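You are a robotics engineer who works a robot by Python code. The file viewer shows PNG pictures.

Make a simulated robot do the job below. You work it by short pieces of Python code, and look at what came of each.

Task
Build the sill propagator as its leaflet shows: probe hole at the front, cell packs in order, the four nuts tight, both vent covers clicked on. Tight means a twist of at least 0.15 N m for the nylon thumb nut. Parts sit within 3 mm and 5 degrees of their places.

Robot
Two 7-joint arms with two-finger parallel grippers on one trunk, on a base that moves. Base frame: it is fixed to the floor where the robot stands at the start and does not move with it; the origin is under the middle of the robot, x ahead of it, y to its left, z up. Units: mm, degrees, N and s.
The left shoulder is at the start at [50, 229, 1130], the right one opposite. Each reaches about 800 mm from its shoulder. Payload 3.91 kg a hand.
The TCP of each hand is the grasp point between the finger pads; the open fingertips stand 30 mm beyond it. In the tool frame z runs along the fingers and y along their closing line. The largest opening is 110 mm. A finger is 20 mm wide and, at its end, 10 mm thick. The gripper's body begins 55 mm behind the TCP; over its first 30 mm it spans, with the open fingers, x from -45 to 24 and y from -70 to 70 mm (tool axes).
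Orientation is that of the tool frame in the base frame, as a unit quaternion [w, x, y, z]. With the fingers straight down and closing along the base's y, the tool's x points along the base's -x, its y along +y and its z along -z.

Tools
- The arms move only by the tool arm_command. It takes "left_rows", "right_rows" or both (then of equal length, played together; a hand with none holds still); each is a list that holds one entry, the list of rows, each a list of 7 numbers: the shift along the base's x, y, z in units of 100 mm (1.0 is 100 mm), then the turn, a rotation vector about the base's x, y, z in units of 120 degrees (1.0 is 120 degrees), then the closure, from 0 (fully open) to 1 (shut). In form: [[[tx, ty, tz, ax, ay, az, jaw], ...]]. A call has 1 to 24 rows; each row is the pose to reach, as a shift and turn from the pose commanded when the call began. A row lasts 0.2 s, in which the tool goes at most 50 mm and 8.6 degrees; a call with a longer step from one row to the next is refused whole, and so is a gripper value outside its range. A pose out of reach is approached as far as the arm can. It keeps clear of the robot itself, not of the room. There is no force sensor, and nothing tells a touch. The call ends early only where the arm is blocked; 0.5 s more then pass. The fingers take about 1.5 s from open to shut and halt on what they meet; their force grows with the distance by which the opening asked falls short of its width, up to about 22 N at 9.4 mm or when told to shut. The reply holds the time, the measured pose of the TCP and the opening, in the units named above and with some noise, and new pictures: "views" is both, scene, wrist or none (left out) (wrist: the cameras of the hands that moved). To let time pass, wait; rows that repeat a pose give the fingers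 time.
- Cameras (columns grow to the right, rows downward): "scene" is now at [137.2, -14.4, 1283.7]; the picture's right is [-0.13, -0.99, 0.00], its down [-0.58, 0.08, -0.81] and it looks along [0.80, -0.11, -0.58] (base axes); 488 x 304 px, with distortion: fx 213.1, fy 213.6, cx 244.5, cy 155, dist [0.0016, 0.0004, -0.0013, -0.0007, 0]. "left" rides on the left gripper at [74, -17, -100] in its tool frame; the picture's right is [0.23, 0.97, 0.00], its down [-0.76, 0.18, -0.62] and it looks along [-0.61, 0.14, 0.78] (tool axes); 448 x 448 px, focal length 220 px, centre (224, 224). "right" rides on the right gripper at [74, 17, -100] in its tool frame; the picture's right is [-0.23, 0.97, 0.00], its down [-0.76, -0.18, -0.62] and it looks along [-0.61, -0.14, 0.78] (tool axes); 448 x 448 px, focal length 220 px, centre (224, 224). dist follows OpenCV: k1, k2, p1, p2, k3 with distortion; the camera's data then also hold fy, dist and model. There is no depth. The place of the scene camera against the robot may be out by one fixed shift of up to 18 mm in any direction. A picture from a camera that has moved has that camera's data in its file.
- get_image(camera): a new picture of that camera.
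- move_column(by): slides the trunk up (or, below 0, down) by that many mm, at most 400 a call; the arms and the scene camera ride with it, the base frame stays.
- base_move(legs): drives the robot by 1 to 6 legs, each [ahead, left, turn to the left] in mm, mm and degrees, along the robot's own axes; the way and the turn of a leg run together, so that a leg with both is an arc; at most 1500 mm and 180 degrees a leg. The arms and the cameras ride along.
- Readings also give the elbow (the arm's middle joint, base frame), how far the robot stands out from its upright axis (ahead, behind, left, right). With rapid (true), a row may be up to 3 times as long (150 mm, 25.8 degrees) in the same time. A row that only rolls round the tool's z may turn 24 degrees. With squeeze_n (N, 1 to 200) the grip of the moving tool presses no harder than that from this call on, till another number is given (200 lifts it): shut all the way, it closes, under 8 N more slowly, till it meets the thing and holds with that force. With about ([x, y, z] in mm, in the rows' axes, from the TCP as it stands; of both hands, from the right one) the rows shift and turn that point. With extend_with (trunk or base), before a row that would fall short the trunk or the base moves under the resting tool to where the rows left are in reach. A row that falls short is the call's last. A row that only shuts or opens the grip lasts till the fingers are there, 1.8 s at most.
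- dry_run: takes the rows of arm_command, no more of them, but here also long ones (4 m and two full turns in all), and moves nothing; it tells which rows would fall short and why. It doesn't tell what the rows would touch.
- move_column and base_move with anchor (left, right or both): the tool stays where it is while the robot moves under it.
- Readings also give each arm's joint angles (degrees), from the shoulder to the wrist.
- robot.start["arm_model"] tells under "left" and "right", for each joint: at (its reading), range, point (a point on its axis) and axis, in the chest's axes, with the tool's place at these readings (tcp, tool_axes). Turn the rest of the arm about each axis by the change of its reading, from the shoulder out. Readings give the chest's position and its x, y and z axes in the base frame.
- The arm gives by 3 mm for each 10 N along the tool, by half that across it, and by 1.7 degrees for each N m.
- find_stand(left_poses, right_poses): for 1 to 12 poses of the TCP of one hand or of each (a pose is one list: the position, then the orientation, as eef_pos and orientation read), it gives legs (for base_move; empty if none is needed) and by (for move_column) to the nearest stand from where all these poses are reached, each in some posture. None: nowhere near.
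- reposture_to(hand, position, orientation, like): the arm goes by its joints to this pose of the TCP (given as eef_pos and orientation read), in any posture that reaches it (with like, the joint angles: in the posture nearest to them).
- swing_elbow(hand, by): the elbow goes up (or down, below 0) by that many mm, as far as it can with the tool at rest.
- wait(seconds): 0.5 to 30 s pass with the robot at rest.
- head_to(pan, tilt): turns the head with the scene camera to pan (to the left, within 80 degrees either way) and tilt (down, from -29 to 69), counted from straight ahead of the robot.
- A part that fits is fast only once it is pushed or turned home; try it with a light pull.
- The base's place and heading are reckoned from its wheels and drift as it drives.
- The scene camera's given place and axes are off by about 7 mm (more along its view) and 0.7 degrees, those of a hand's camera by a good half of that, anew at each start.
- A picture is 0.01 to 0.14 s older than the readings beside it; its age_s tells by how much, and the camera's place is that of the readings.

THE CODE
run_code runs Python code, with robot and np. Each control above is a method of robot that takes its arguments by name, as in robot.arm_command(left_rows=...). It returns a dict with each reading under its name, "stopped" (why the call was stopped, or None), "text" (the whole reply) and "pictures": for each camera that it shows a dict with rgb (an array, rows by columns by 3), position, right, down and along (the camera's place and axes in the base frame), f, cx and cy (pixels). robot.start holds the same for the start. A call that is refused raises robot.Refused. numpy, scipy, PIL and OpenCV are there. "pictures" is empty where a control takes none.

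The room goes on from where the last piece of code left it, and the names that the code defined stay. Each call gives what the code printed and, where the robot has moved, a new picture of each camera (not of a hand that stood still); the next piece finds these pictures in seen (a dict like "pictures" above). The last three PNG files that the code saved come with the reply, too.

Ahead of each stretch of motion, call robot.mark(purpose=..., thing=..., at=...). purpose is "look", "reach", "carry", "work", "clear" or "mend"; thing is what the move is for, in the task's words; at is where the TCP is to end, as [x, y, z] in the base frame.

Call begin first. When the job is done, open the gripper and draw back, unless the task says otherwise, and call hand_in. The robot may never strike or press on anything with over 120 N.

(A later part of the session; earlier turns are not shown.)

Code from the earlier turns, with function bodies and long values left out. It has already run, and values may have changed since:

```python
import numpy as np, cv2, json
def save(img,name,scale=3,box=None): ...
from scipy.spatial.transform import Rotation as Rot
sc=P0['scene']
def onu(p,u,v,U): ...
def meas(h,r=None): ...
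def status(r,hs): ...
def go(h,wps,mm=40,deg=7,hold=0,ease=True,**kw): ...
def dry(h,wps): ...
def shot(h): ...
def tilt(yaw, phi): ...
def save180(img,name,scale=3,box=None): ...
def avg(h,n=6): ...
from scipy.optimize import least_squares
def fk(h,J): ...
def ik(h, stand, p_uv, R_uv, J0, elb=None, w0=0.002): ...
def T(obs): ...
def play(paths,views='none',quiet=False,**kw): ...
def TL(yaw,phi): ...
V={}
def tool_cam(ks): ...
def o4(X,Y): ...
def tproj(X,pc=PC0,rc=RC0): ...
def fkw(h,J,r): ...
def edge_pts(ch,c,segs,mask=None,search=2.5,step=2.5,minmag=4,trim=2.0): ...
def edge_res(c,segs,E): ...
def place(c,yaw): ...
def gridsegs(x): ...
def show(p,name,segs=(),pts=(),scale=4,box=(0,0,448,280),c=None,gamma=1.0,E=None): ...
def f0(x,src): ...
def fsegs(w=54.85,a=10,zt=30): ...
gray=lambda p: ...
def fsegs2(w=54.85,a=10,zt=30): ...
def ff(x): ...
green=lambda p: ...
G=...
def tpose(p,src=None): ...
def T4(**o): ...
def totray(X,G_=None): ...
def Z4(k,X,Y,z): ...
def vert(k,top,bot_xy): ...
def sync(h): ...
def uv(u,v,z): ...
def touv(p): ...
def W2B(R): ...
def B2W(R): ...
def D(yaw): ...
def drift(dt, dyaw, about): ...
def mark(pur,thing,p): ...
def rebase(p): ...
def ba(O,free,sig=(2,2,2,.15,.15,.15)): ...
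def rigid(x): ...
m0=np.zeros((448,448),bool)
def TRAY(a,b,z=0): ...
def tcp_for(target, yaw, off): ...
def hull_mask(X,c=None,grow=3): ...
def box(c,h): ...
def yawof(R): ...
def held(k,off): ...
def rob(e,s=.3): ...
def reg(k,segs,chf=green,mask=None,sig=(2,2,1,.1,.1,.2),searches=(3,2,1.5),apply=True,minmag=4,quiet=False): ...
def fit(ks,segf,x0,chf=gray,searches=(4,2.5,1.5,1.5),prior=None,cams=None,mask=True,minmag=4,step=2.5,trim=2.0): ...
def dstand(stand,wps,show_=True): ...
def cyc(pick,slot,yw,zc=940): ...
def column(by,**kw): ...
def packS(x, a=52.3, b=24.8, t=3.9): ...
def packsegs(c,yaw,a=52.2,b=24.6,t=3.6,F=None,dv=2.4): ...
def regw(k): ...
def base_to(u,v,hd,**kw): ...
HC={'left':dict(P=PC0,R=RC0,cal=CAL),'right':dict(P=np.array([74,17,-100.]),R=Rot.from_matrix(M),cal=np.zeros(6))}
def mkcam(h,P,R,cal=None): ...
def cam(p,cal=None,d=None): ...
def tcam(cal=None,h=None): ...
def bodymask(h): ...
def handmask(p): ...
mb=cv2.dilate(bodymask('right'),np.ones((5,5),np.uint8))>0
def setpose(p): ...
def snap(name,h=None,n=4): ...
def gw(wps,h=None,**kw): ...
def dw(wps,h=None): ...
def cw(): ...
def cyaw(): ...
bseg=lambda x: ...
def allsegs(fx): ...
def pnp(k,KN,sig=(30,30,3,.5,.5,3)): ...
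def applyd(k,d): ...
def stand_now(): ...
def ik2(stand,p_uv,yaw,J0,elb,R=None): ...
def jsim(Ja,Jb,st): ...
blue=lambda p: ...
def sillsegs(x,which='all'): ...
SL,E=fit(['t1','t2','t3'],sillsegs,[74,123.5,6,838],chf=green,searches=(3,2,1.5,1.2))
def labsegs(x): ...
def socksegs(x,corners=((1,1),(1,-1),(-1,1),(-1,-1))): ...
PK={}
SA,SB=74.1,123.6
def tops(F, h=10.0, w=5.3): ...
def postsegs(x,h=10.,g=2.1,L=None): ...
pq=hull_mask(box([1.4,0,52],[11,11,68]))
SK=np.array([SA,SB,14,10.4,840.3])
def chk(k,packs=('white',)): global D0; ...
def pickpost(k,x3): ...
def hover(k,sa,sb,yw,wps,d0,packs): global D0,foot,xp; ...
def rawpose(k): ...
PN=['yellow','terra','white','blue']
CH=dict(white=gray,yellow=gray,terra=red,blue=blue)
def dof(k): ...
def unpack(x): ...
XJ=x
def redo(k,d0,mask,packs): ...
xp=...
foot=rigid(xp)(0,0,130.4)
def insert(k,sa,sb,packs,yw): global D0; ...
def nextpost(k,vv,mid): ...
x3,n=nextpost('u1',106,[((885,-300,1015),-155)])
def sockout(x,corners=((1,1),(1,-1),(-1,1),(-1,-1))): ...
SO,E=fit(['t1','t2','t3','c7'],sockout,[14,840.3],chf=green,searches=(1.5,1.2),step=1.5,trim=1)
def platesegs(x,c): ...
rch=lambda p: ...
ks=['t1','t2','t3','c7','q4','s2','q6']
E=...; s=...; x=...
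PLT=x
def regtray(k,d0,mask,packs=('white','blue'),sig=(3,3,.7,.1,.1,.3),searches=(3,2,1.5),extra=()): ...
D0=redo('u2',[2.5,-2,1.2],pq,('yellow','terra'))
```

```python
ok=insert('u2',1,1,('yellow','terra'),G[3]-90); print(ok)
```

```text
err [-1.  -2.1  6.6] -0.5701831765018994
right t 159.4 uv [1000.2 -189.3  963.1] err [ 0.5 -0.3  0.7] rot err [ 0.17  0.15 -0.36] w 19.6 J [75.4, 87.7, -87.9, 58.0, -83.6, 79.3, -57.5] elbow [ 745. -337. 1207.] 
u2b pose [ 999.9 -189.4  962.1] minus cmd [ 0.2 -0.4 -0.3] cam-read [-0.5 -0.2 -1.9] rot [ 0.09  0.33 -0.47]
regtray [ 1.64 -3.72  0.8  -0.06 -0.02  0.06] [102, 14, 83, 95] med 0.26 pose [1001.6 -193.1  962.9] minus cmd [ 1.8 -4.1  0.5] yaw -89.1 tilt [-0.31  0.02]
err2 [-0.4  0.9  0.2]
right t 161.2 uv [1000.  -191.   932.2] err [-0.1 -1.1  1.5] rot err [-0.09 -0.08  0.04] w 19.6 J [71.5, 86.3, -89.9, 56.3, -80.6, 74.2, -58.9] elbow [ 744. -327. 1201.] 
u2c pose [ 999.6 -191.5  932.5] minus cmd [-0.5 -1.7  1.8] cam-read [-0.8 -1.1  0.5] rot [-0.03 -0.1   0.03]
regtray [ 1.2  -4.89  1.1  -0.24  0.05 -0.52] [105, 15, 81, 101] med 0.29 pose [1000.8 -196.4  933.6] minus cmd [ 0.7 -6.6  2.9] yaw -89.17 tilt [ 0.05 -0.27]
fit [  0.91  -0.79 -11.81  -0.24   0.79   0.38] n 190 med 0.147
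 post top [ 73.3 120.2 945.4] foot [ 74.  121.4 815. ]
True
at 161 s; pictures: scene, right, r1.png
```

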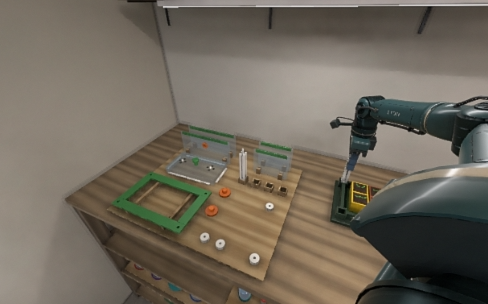

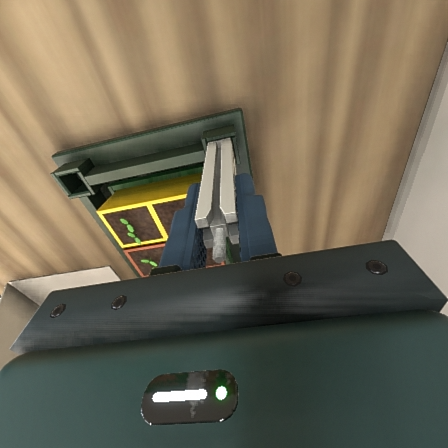

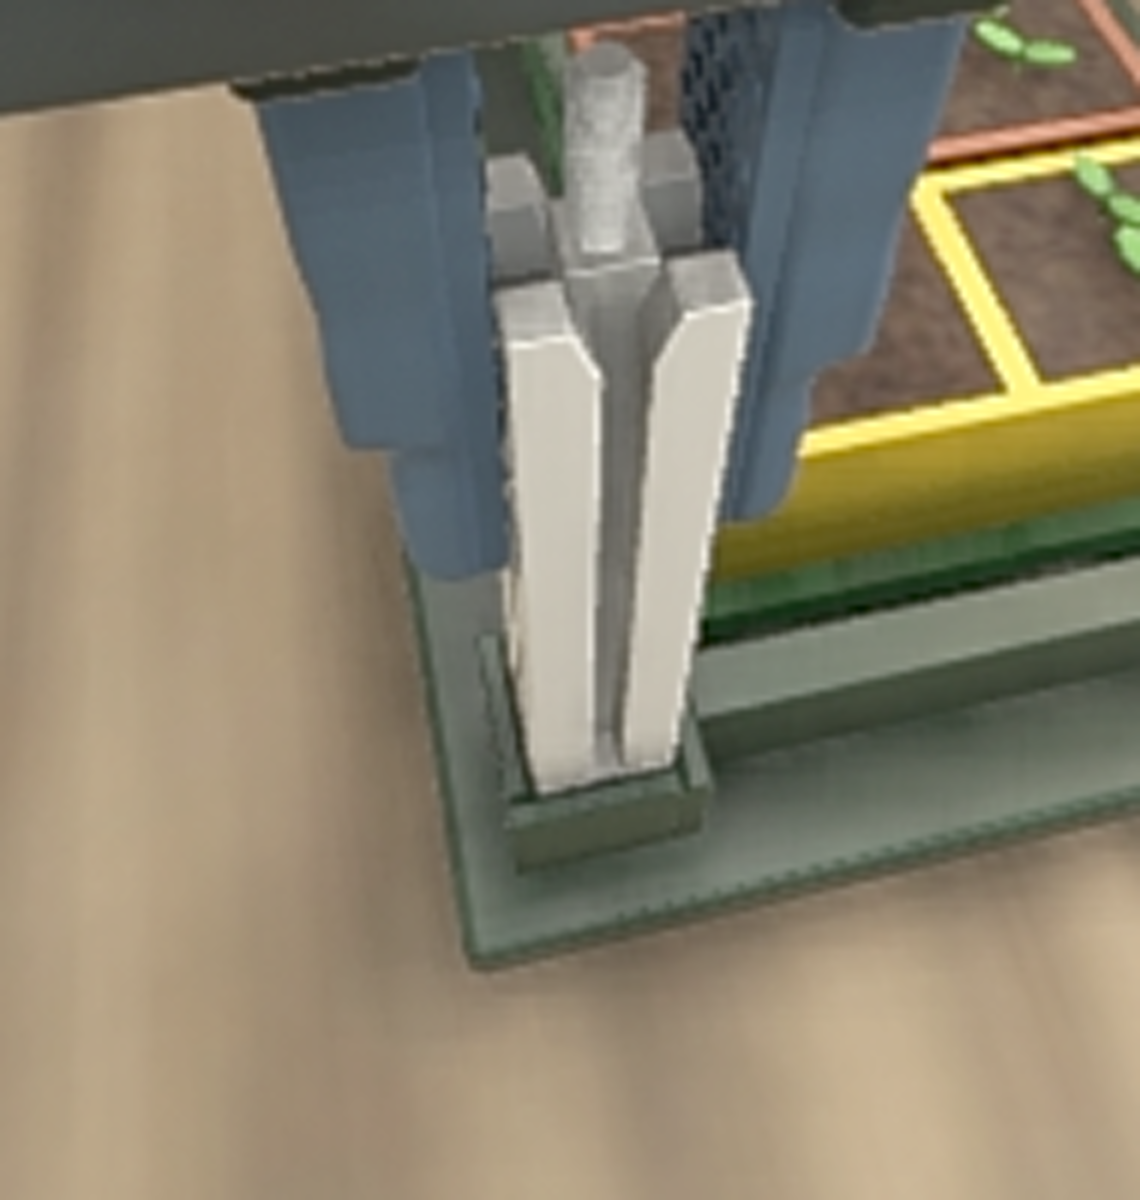

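```python
x3,n=nextpost('v1',158,[((930,-20,1008),-90)])
if n>60:
    r=pickpost('v1',x3); c0=cw()
    if 18.5<r['right_width']<20.5:
        hover('v2',-1,1,G[3]-90,[((c0[0],c0[1],965),-90),((865,20,990),-90),((852,-150,998),-90)],[2.5,-2.5,1.2],('yellow','terra'))
```

```text
right t 165.1 uv [876.5 157.  983.8] err [-1.5 -1.  -0.2] rot err [-0.09 -0.08 -0.02] w 49.8 J [82.4, 44.6, -82.5, 47.2, -95.5, 87.9, -23.8] elbow [ 736. -105. 1186.] 
v1 pose [876.3 156.8 983.8] minus cmd [-1.7 -1.2 -0.2] cam-read [-0.4 -0.3  0. ] rot [-0.01  0.07 -0.08]
fit [876.87 157.61 936.71  -0.19] n 88 med 0.11
right t 166.4 uv [877.5 157.6 924.6] err [-0.2 -0.6 -1.4] rot err [-0.09 -0.08 -0.02] w 49.8 J [76.6, 41.8, -82.8, 42.3, -95.5, 81.4, -25.9] elbow [ 728. -100. 1160.] 
right t 167.4 uv [878.1 158.8 925.4] err [ 0.4  0.6 -0.6] rot err [-0.09 -0.08 -0.02] w 19.5 J [76.6, 41.9, -82.8, 42.4, -95.5, 81.5, -25.9] elbow [ 728. -100. 1160.] 
v1g pose [878.2 158.4 925.5] minus cmd [ 0.5  0.2 -0.5] cam-read [ 0.1 -0.9  0.2] rot [-0.02 -0.    0.07]
every row is in reach
right t 170.4 uv [ 849.2 -190.7  994.7] err [-0.9  0.8 -0.3] rot err [ 0.02  0.32 -0.19] w 19.5 J [74.9, 110.1, -84.7, 105.5, -87.1, 80.2, -31.4] elbow [ 679. -436. 1238.] 
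right t 171.7 uv [ 850.9 -191.   968.7] err [ 0.9  0.5 -0.3] rot err [ 0.01  0.16 -0.19] w 19.5 J [73.1, 108.9, -88.1, 104.6, -88.0, 75.1, -31.3] elbow [ 684. -430. 1238.] 
v2 pose [ 851.3 -191.2  968.1] minus cmd [ 1.3  0.3 -0.9] cam-read [ 0.8 -0.4 -1.2] rot [-0.01  0.3  -0.2 ]
fit [ -0.77  -1.08 -11.8   -0.32   0.67   1.35] n 204 med 0.137
regtray [ 3.7  -3.46  0.77 -0.14  0.04 -0.32] [194, 118, 163, 99] med 0.18 pose [ 855.  -194.6  968.9] minus cmd [ 5.  -3.1 -0.1] yaw -89.78 tilt [-0.34 -0.14]
foot [  0.75  -0.33 118.59] [-72.7 123.4 850.3]
at 172 s; pictures: scene, right, r0.png, r1.png
```

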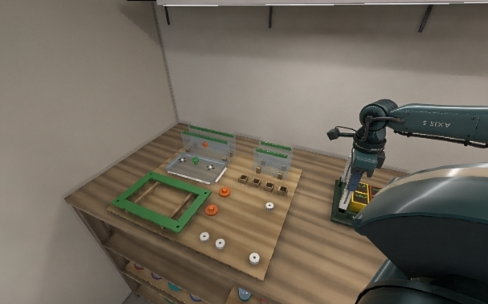

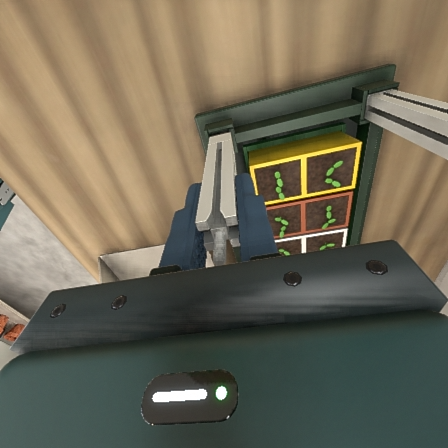

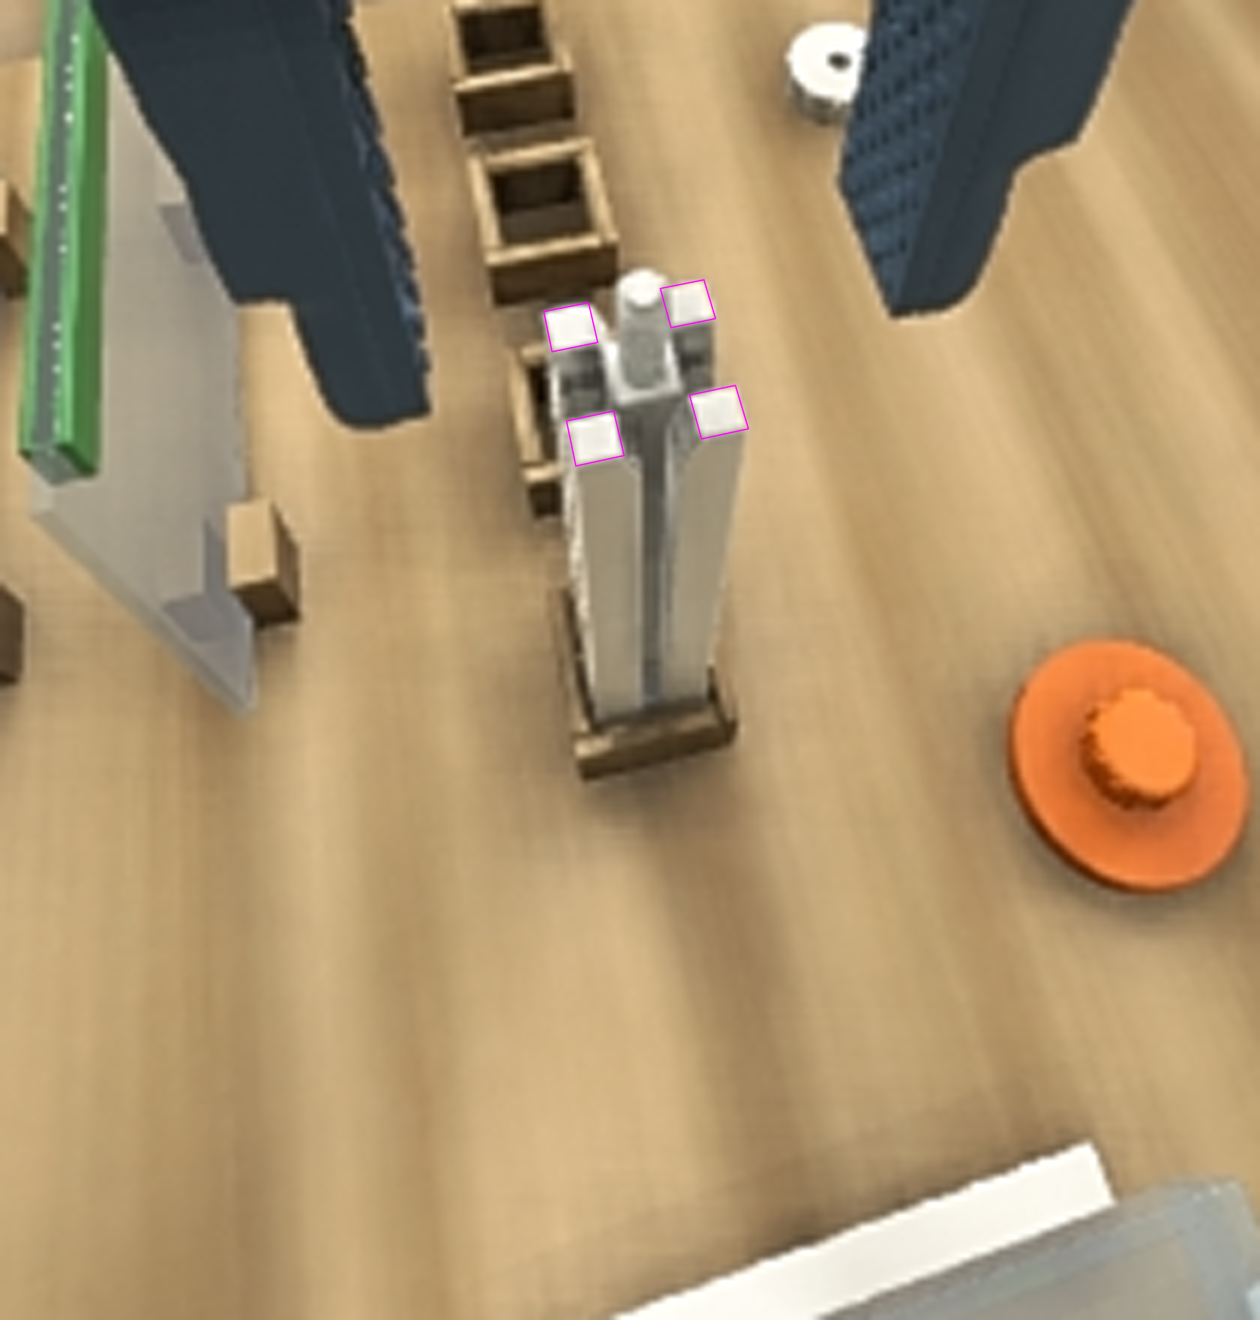

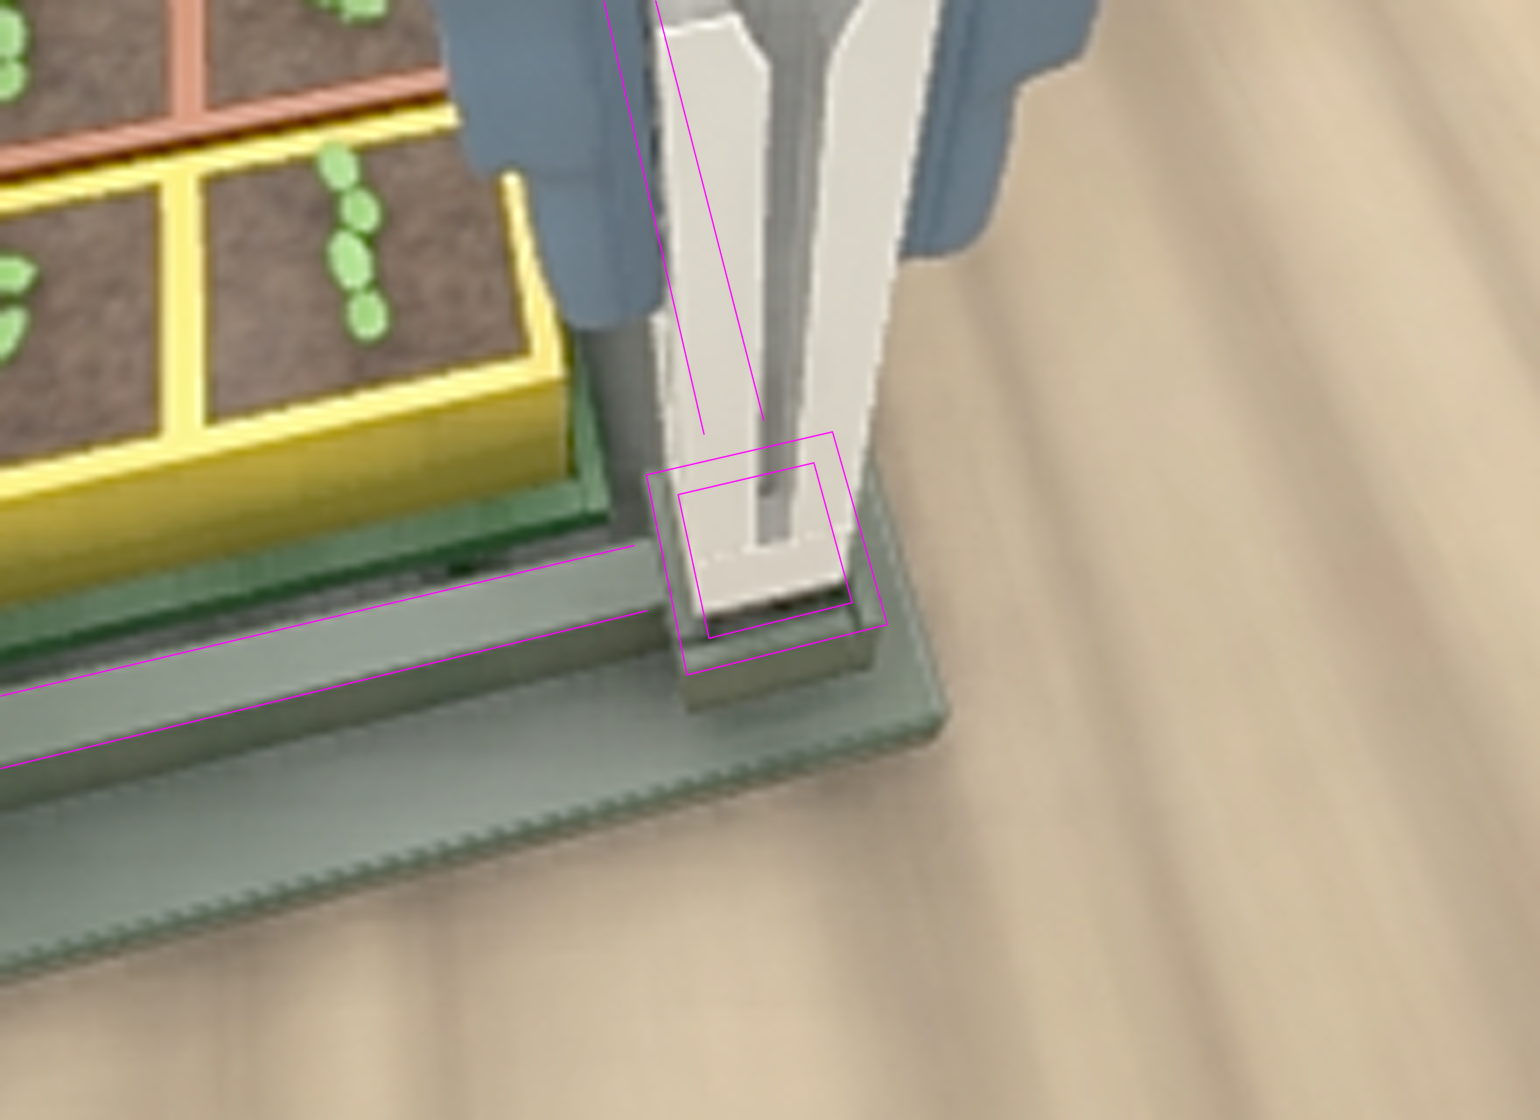

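```python
xp[5]=0.
ok=insert('v2',-1,1,('yellow','terra'),G[3]-90); print(ok)
```

```text
err [ 1.4 -0.2  6.3] -0.5201601866405667
right t 172.7 uv [ 848.2 -190.   962.5] err [-0.5  1.3 -0.2] rot err [ 0.09  0.24 -0.23] w 19.5 J [75.5, 108.8, -91.1, 104.9, -89.0, 74.6, -31.3] elbow [ 687. -430. 1231.] 
v2b pose [ 848.6 -190.7  961.9] minus cmd [-0.1  0.6 -0.8] cam-read [ 0.8 -1.4 -1.2] rot [-0.02  0.24 -0.18]
regtray [ 3.87 -3.33  0.83 -0.01  0.14 -0.4 ] [198, 122, 174, 74] med 0.18 pose [ 852.4 -194.   962.7] minus cmd [ 3.8 -2.7  0. ] yaw -89.31 tilt [-0.38 -0.03]
err2 [-1.2  0.7  0.1]
right t 174.6 uv [ 849.6 -192.5  932.2] err [-0.2 -0.5  1.1] rot err [ 0.02  0.32 -0.39] w 19.5 J [73.4, 107.1, -94.8, 103.2, -89.6, 68.8, -31.5] elbow [ 694. -421. 1233.] 
v2c pose [ 849.3 -193.1  932.4] minus cmd [-0.5 -1.2  1.3] cam-read [-0.5 -1.4  0.3] rot [ 0.07  0.44 -0.31]
regtray [ 4.14 -2.66  2.27  0.08  0.08 -0.24] [208, 74, 142, 23] med 0.16 pose [ 853.5 -195.8  934.6] minus cmd [ 3.6 -3.8  3.5] yaw -89.28 tilt [-0.52  0.15]
fit [ -0.62  -0.89 -12.2   -0.58   1.55   0.42] n 192 med 0.155
 post top [-74.  121.1 946.9] foot [-73.8 125.  816.5]
True
at 175 s; pictures: scene, right, r1.png
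```

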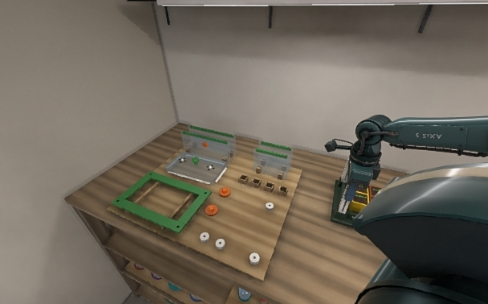

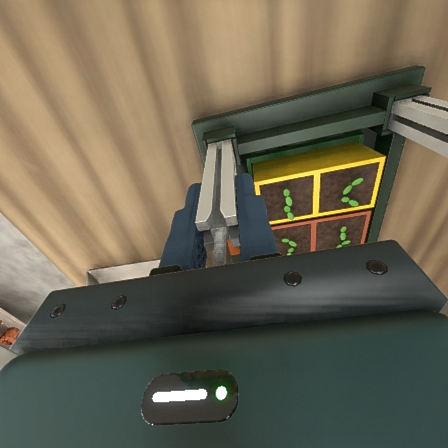

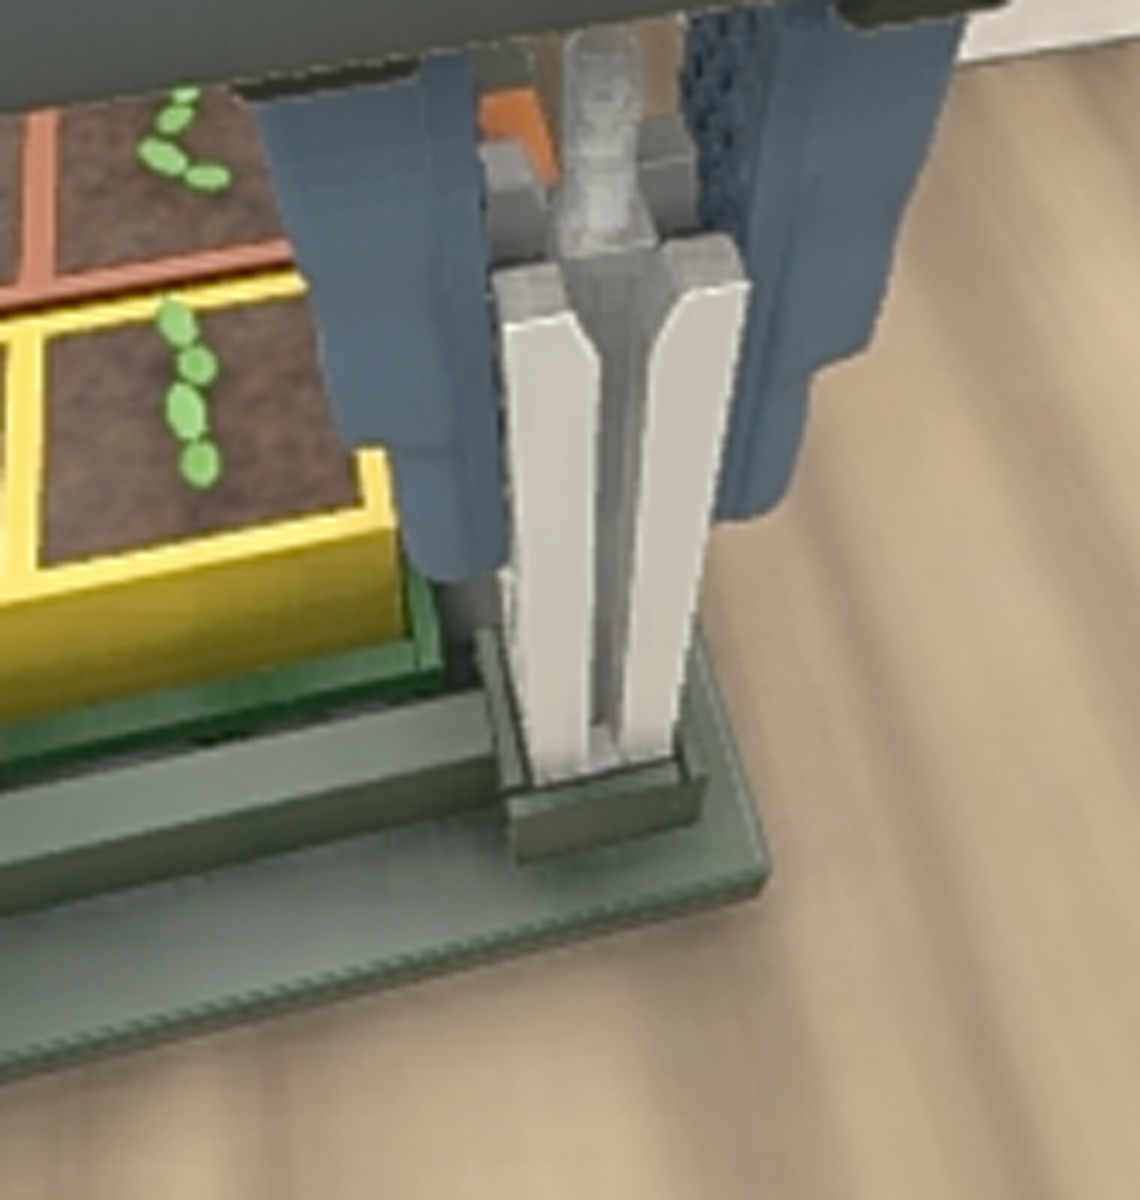

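```python
mark('clear','post',cw()+[0,0,90])
r=gw([(cw(),cyaw(),0.6)],ease=False,quiet=True)
c0=cw()
r=gw([((c0[0],c0[1],1000),cyaw()),((875,-185,1035),-90)])
p=snap('v3'); D0=regtray('v3',[3.5,-3,1.2],m0,packs=('yellow','terra'))
for n,sa in(('FL',-1),('BL',1)):
    x_,E=fit(['v3'],lambda x:tops(place(x[:3],x[3]),10.28,5.67),[*TRAY(sa*SA,SB,945.8),0.7],searches=(4,2.5,1.5,1.2),step=1,trim=1,prior=[5,5,.3,3]); print(n,totray(x_[:3]))
show(p,'r0.png')
print('wall',Z4('r1',340,630,0),Z4('r1',0,1030,0),'c1',Z4('c1',0,100,0),Z4('c8',90,100,0))
print(touv(r['left_eef_pos']),touv(r['left_elbow']),stand_now())
print('hole',onu(sc,161,121.7,956.5))
```

```text
right t 177.0 uv [ 875.1 -187.4 1034.4] err [ 0.1 -2.4 -0.6] rot err [ 0.17  0.15 -0.02] w 43.4 J [79.4, 107.4, -80.9, 99.6, -86.8, 88.4, -33.9] elbow [ 690. -426. 1229.] 
v3 pose [ 874.6 -187.2 1033.7] minus cmd [-0.4 -2.2 -1.3] cam-read [-1.   0.4 -1.4] rot [0.32 0.23 0.01]
regtray [ 3.45 -3.44  0.45 -0.15  0.03 -0.23] [156, 71, 208, 95] med 0.18 pose [ 878.  -190.7 1034.1] minus cmd [ 3.  -5.7 -0.9] yaw -90.22 tilt [-0.26  0.18]
fit [ 852.34 -195.39  945.77    0.49] n 67 med 0.179
FL [-74.3 122.2 945.8]
fit [1003.01 -193.76  945.72    0.79] n 84 med 0.166
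BL [ 76.3 121.9 945.7]
wall [520.3 720.4   0. ] [ 80.7 733.7   0. ] c1 [-962.8  753.3    0. ] [-838.5  750.1    0. ]
[-232.27771066   76.21847306  948.6       ] [-152.16447677   86.73844242 1430.7       ] (np.float64(225.64357946258727), np.float64(-167.32932933331128), np.float64(63.7972810096033), 1214.0)
hole [   956.5        -73497.87759171   4931.45313736]
at 177 s; pictures: scene, right, r0.png
```

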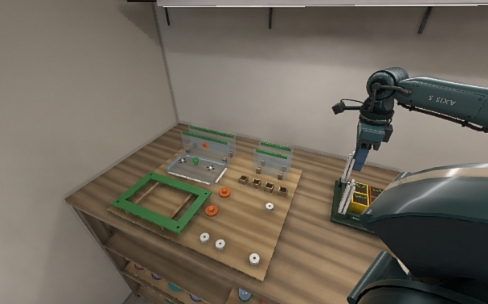

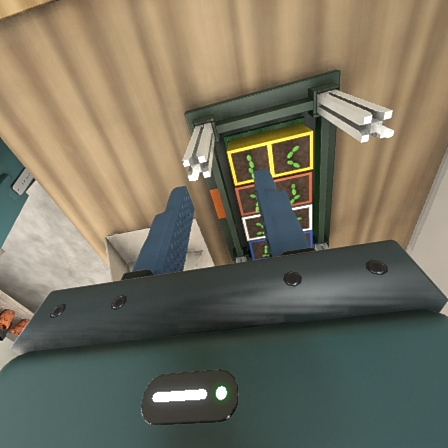

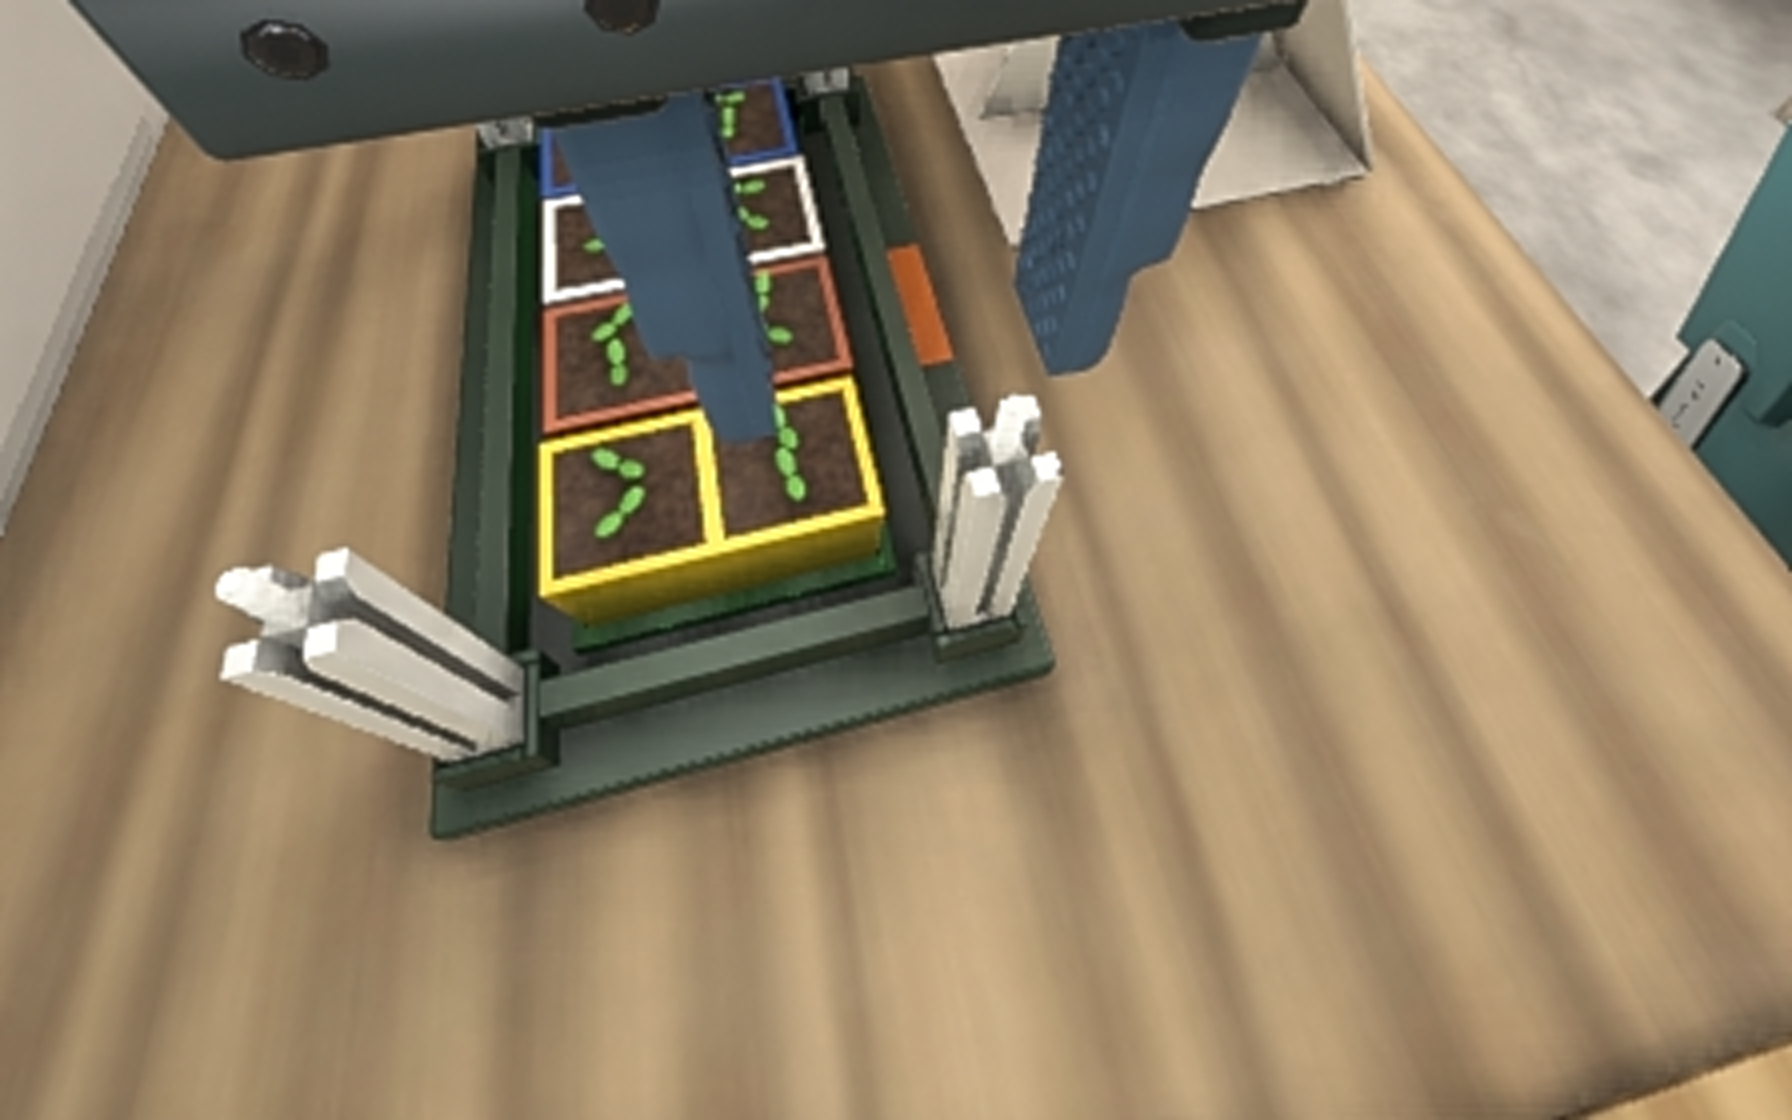

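```python
print(cw(),cyaw(),stand_now())
print(list(V.keys()))
```

```text
[ 875. -185. 1035.] -89.99999999999999 (np.float64(225.64357946258727), np.float64(-167.32932933331128), np.float64(63.7972810096033), 1214.0)
['t1', 't2', 't3', 'p1', 'y1', 'y2', 'y3', 'y4', 'y5', 'y6', 'y7', 'y8', 'w1', 'w2', 'w3', 'w4', 'c1', 'c2', 'c3', 'c4', 'c5', 'c6', 'c7', 'c8', 'r1', 'b1', 'b2', 'b3', 'b4', 'b5', 'q1', 'q2', 'q3', 'q4', 'q5', 'q6', 'q7', 'q8', 'q9', 'q10', 'q11', 'q12', 'q13', 's1', 's1g', 's2', 's2b', 's2c', 'u1', 'u1g', 'u2', 'u2b', 'u2c', 'v1', 'v1g', 'v2', 'v2b', 'v2c', 'v3']
at 177 s; pictures: none, as the robot has not moved
```

```python
mark('reach','long pane with probe hole',(956.5,407,925))
r=base_to(230,183,63.8)
print(cw(),cyaw())
print(dw([((945,300,1020),-90),((956,380,985),-90),((956.5,407,925),-90)]))
p=snap('a1'); show(p,'r0.png')
s=avg('scene',4); save(s,'s0.png',3)
```

```text
[[316.25215315729565, 150.77862253781504, 0]]
base uv [230.8 170.4   0. ] hd 63.49728100960329 None
[ 878.08687185  151.12197026 1034.4       ] -90.18265466874215
every row is in reach
True
a1 pose [ 878.3  150.7 1034.1] minus cmd [ 0.2 -0.4 -0.3] cam-read [ 0.5 -0.9 -0.6] rot [ 0.08  0.01 -0.08]
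at 179 s; pictures: scene, right, left, r0.png, s0.png
```

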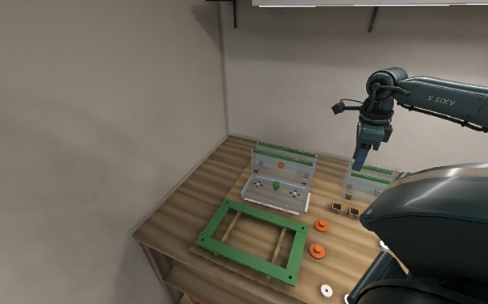

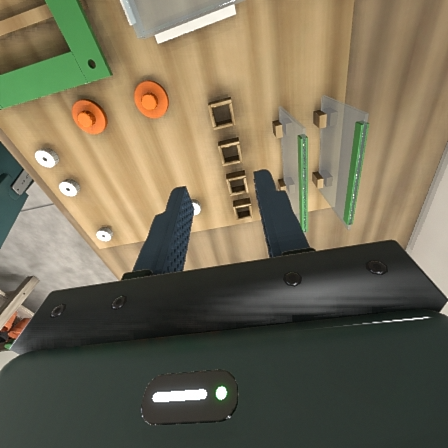

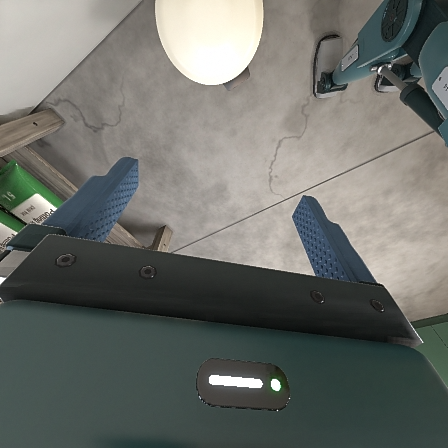

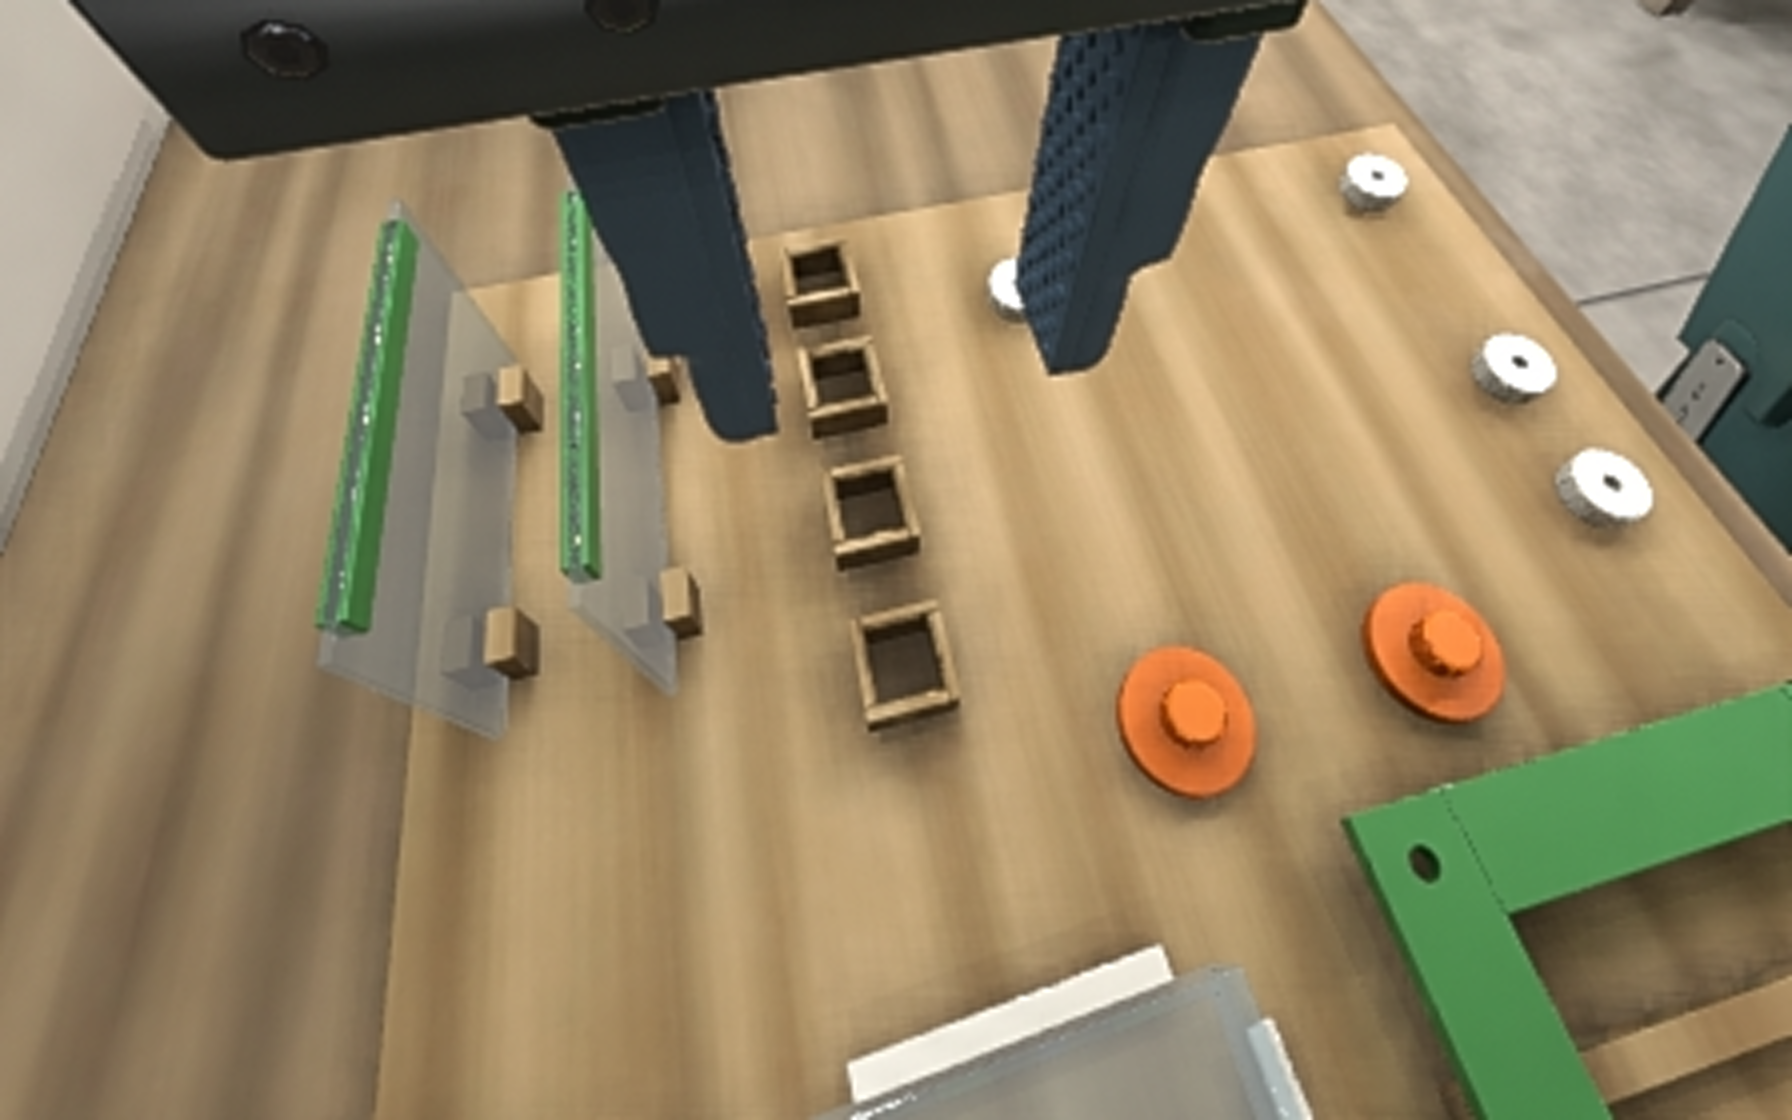

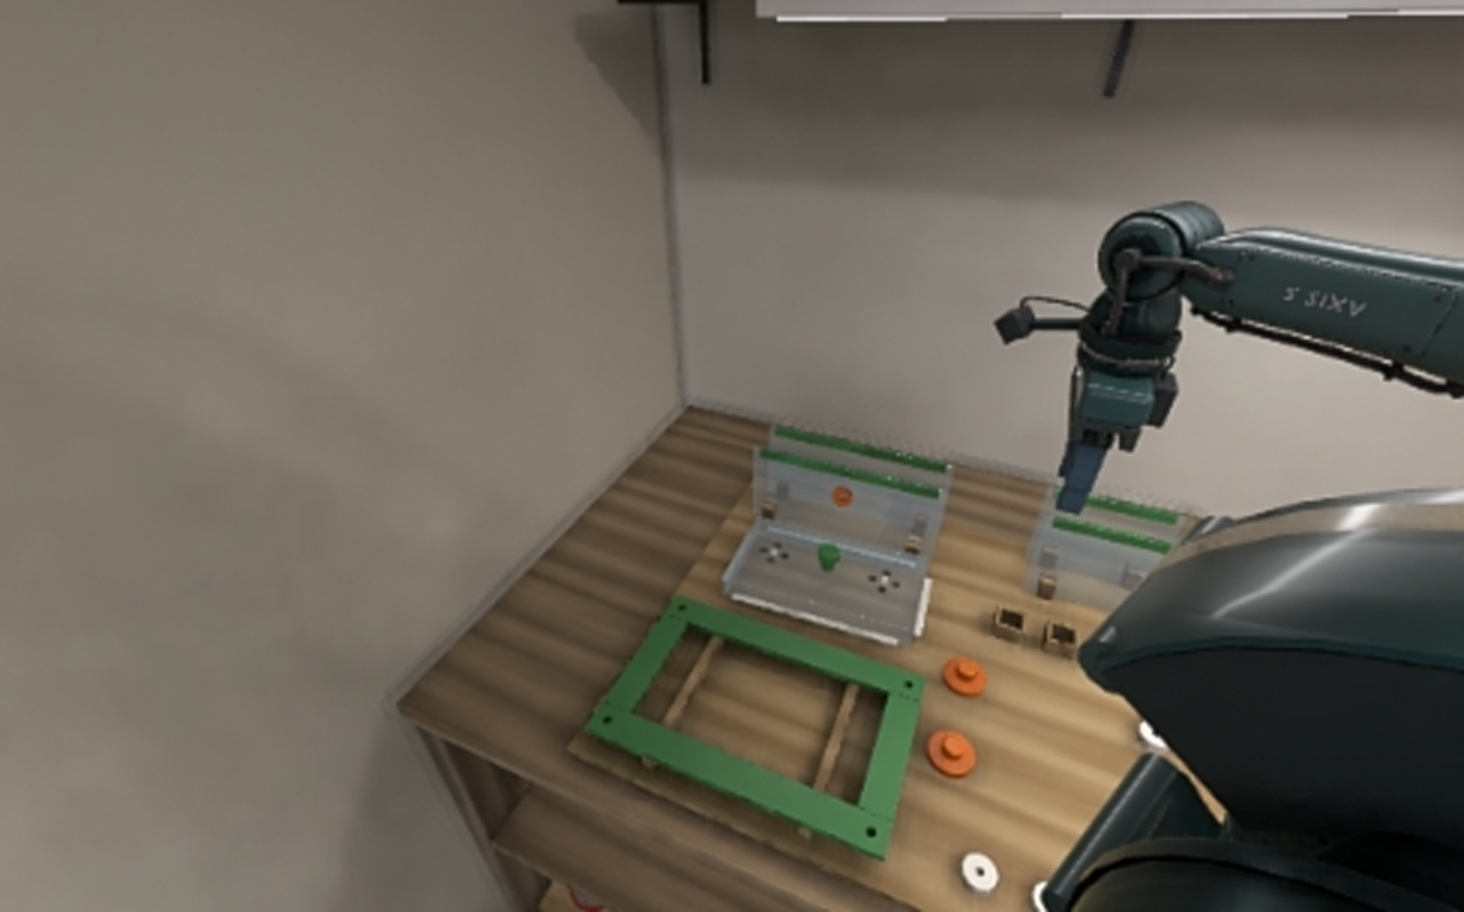

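```python
KN=[((1194,712),(794.7,192,827)),((1450,642),(705.5,193,827)),((1611,482),(610.2,160.1,820)),((1519,361),(610.1,108.2,820)),((1377,175),(609.1,4.9,820)),((1424,862),(750.9,242.5,828))]
for a,x in KN: print(Z4('a1',*a,x[2]),x)
d=pnp('a1',KN)
for a in [(340,628),(396,222),(580,578),(572,195)]: print(Z4('a1',*a,915))
for a in [(325,665),(398,200),(572,605)]: print(Z4('a1',*a,915),Z4('a1',*a,935))
for a in [(500,738),(672,693)]: print(Z4('a1',*a,808))
save(s,'s0.png',6,(220,120,400,230))
```

```text
[794.8 194.6 827. ] (794.7, 192, 827)
[705.7 194.8 827. ] (705.5, 193, 827)
[610.2 159.4 820. ] (610.2, 160.1, 820)
[610.  107.4 820. ] (610.1, 108.2, 820)
[610.1   4.6 820. ] (609.1, 4.9, 820)
[748.4 243.9 828. ] (750.9, 242.5, 828)
pnp [-0.19 -4.09  0.34  0.1  -0.08 -0.88] res [0.6 0.8 0.3 0.2 0.5 0.7]
[1008.5  142.   915. ]
[1009.6   19.2  915. ]
[954.6 143.1 915. ]
[955.7  20.2 915. ]
[1010.6  149.5  915. ] [1000.1  156.2  935. ]
[1010.     9.9  915. ] [999.6  29.5 935. ]
[956.5 148.9 915. ] [951.  155.7 935. ]
[1008.6  149.   808. ]
[954.  148.5 808. ]
at 179 s; pictures: s0.png
```

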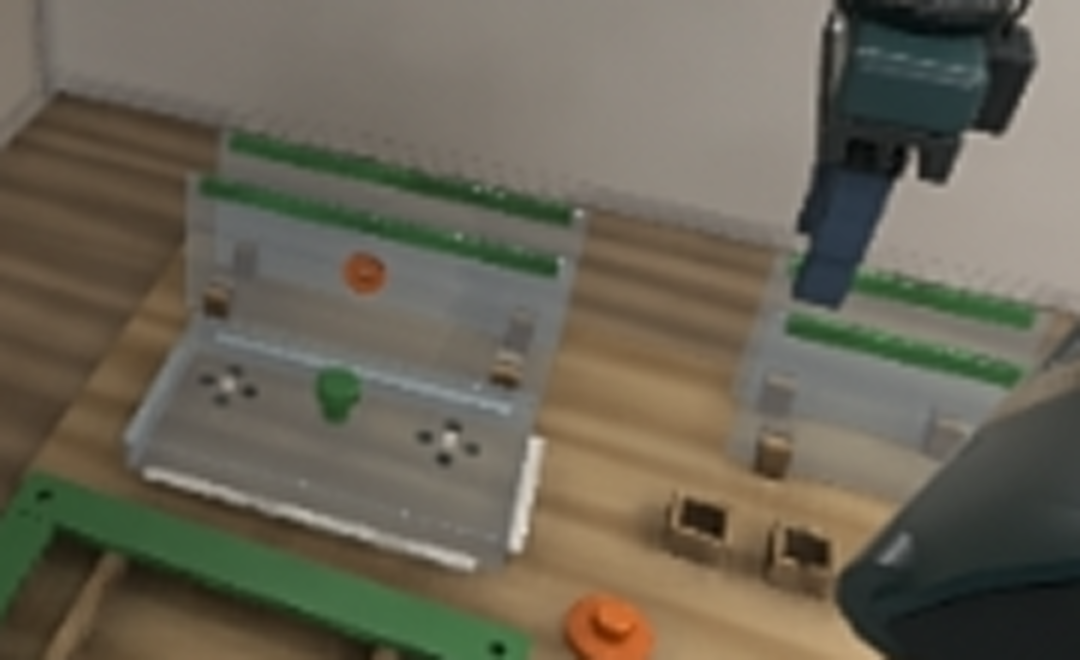

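```python
mark('reach','long pane with probe hole',(955,407,925))
r=gw([((940,340,1015),-90,0.68),((955,407,975),-90,0.72)])
p=snap('a2'); show(p,'r0.png')
```

```text
right t 181.7 uv [952.8 407.9 974.6] err [-2.2  0.9 -0.4] rot err [-0.1  -0.24 -0.34] w 31.1 J [78.7, 54.2, -78.3, 44.6, -96.6, 87.0, -36.4] elbow [ 758.  180. 1183.] 
a2 pose [953.9 407.8 974.2] minus cmd [-1.1  0.8 -0.8] cam-read [ 2.1 -0.2 -0.8] rot [-0.02 -0.14 -0.25]
at 182 s; pictures: scene, right, r0.png
```

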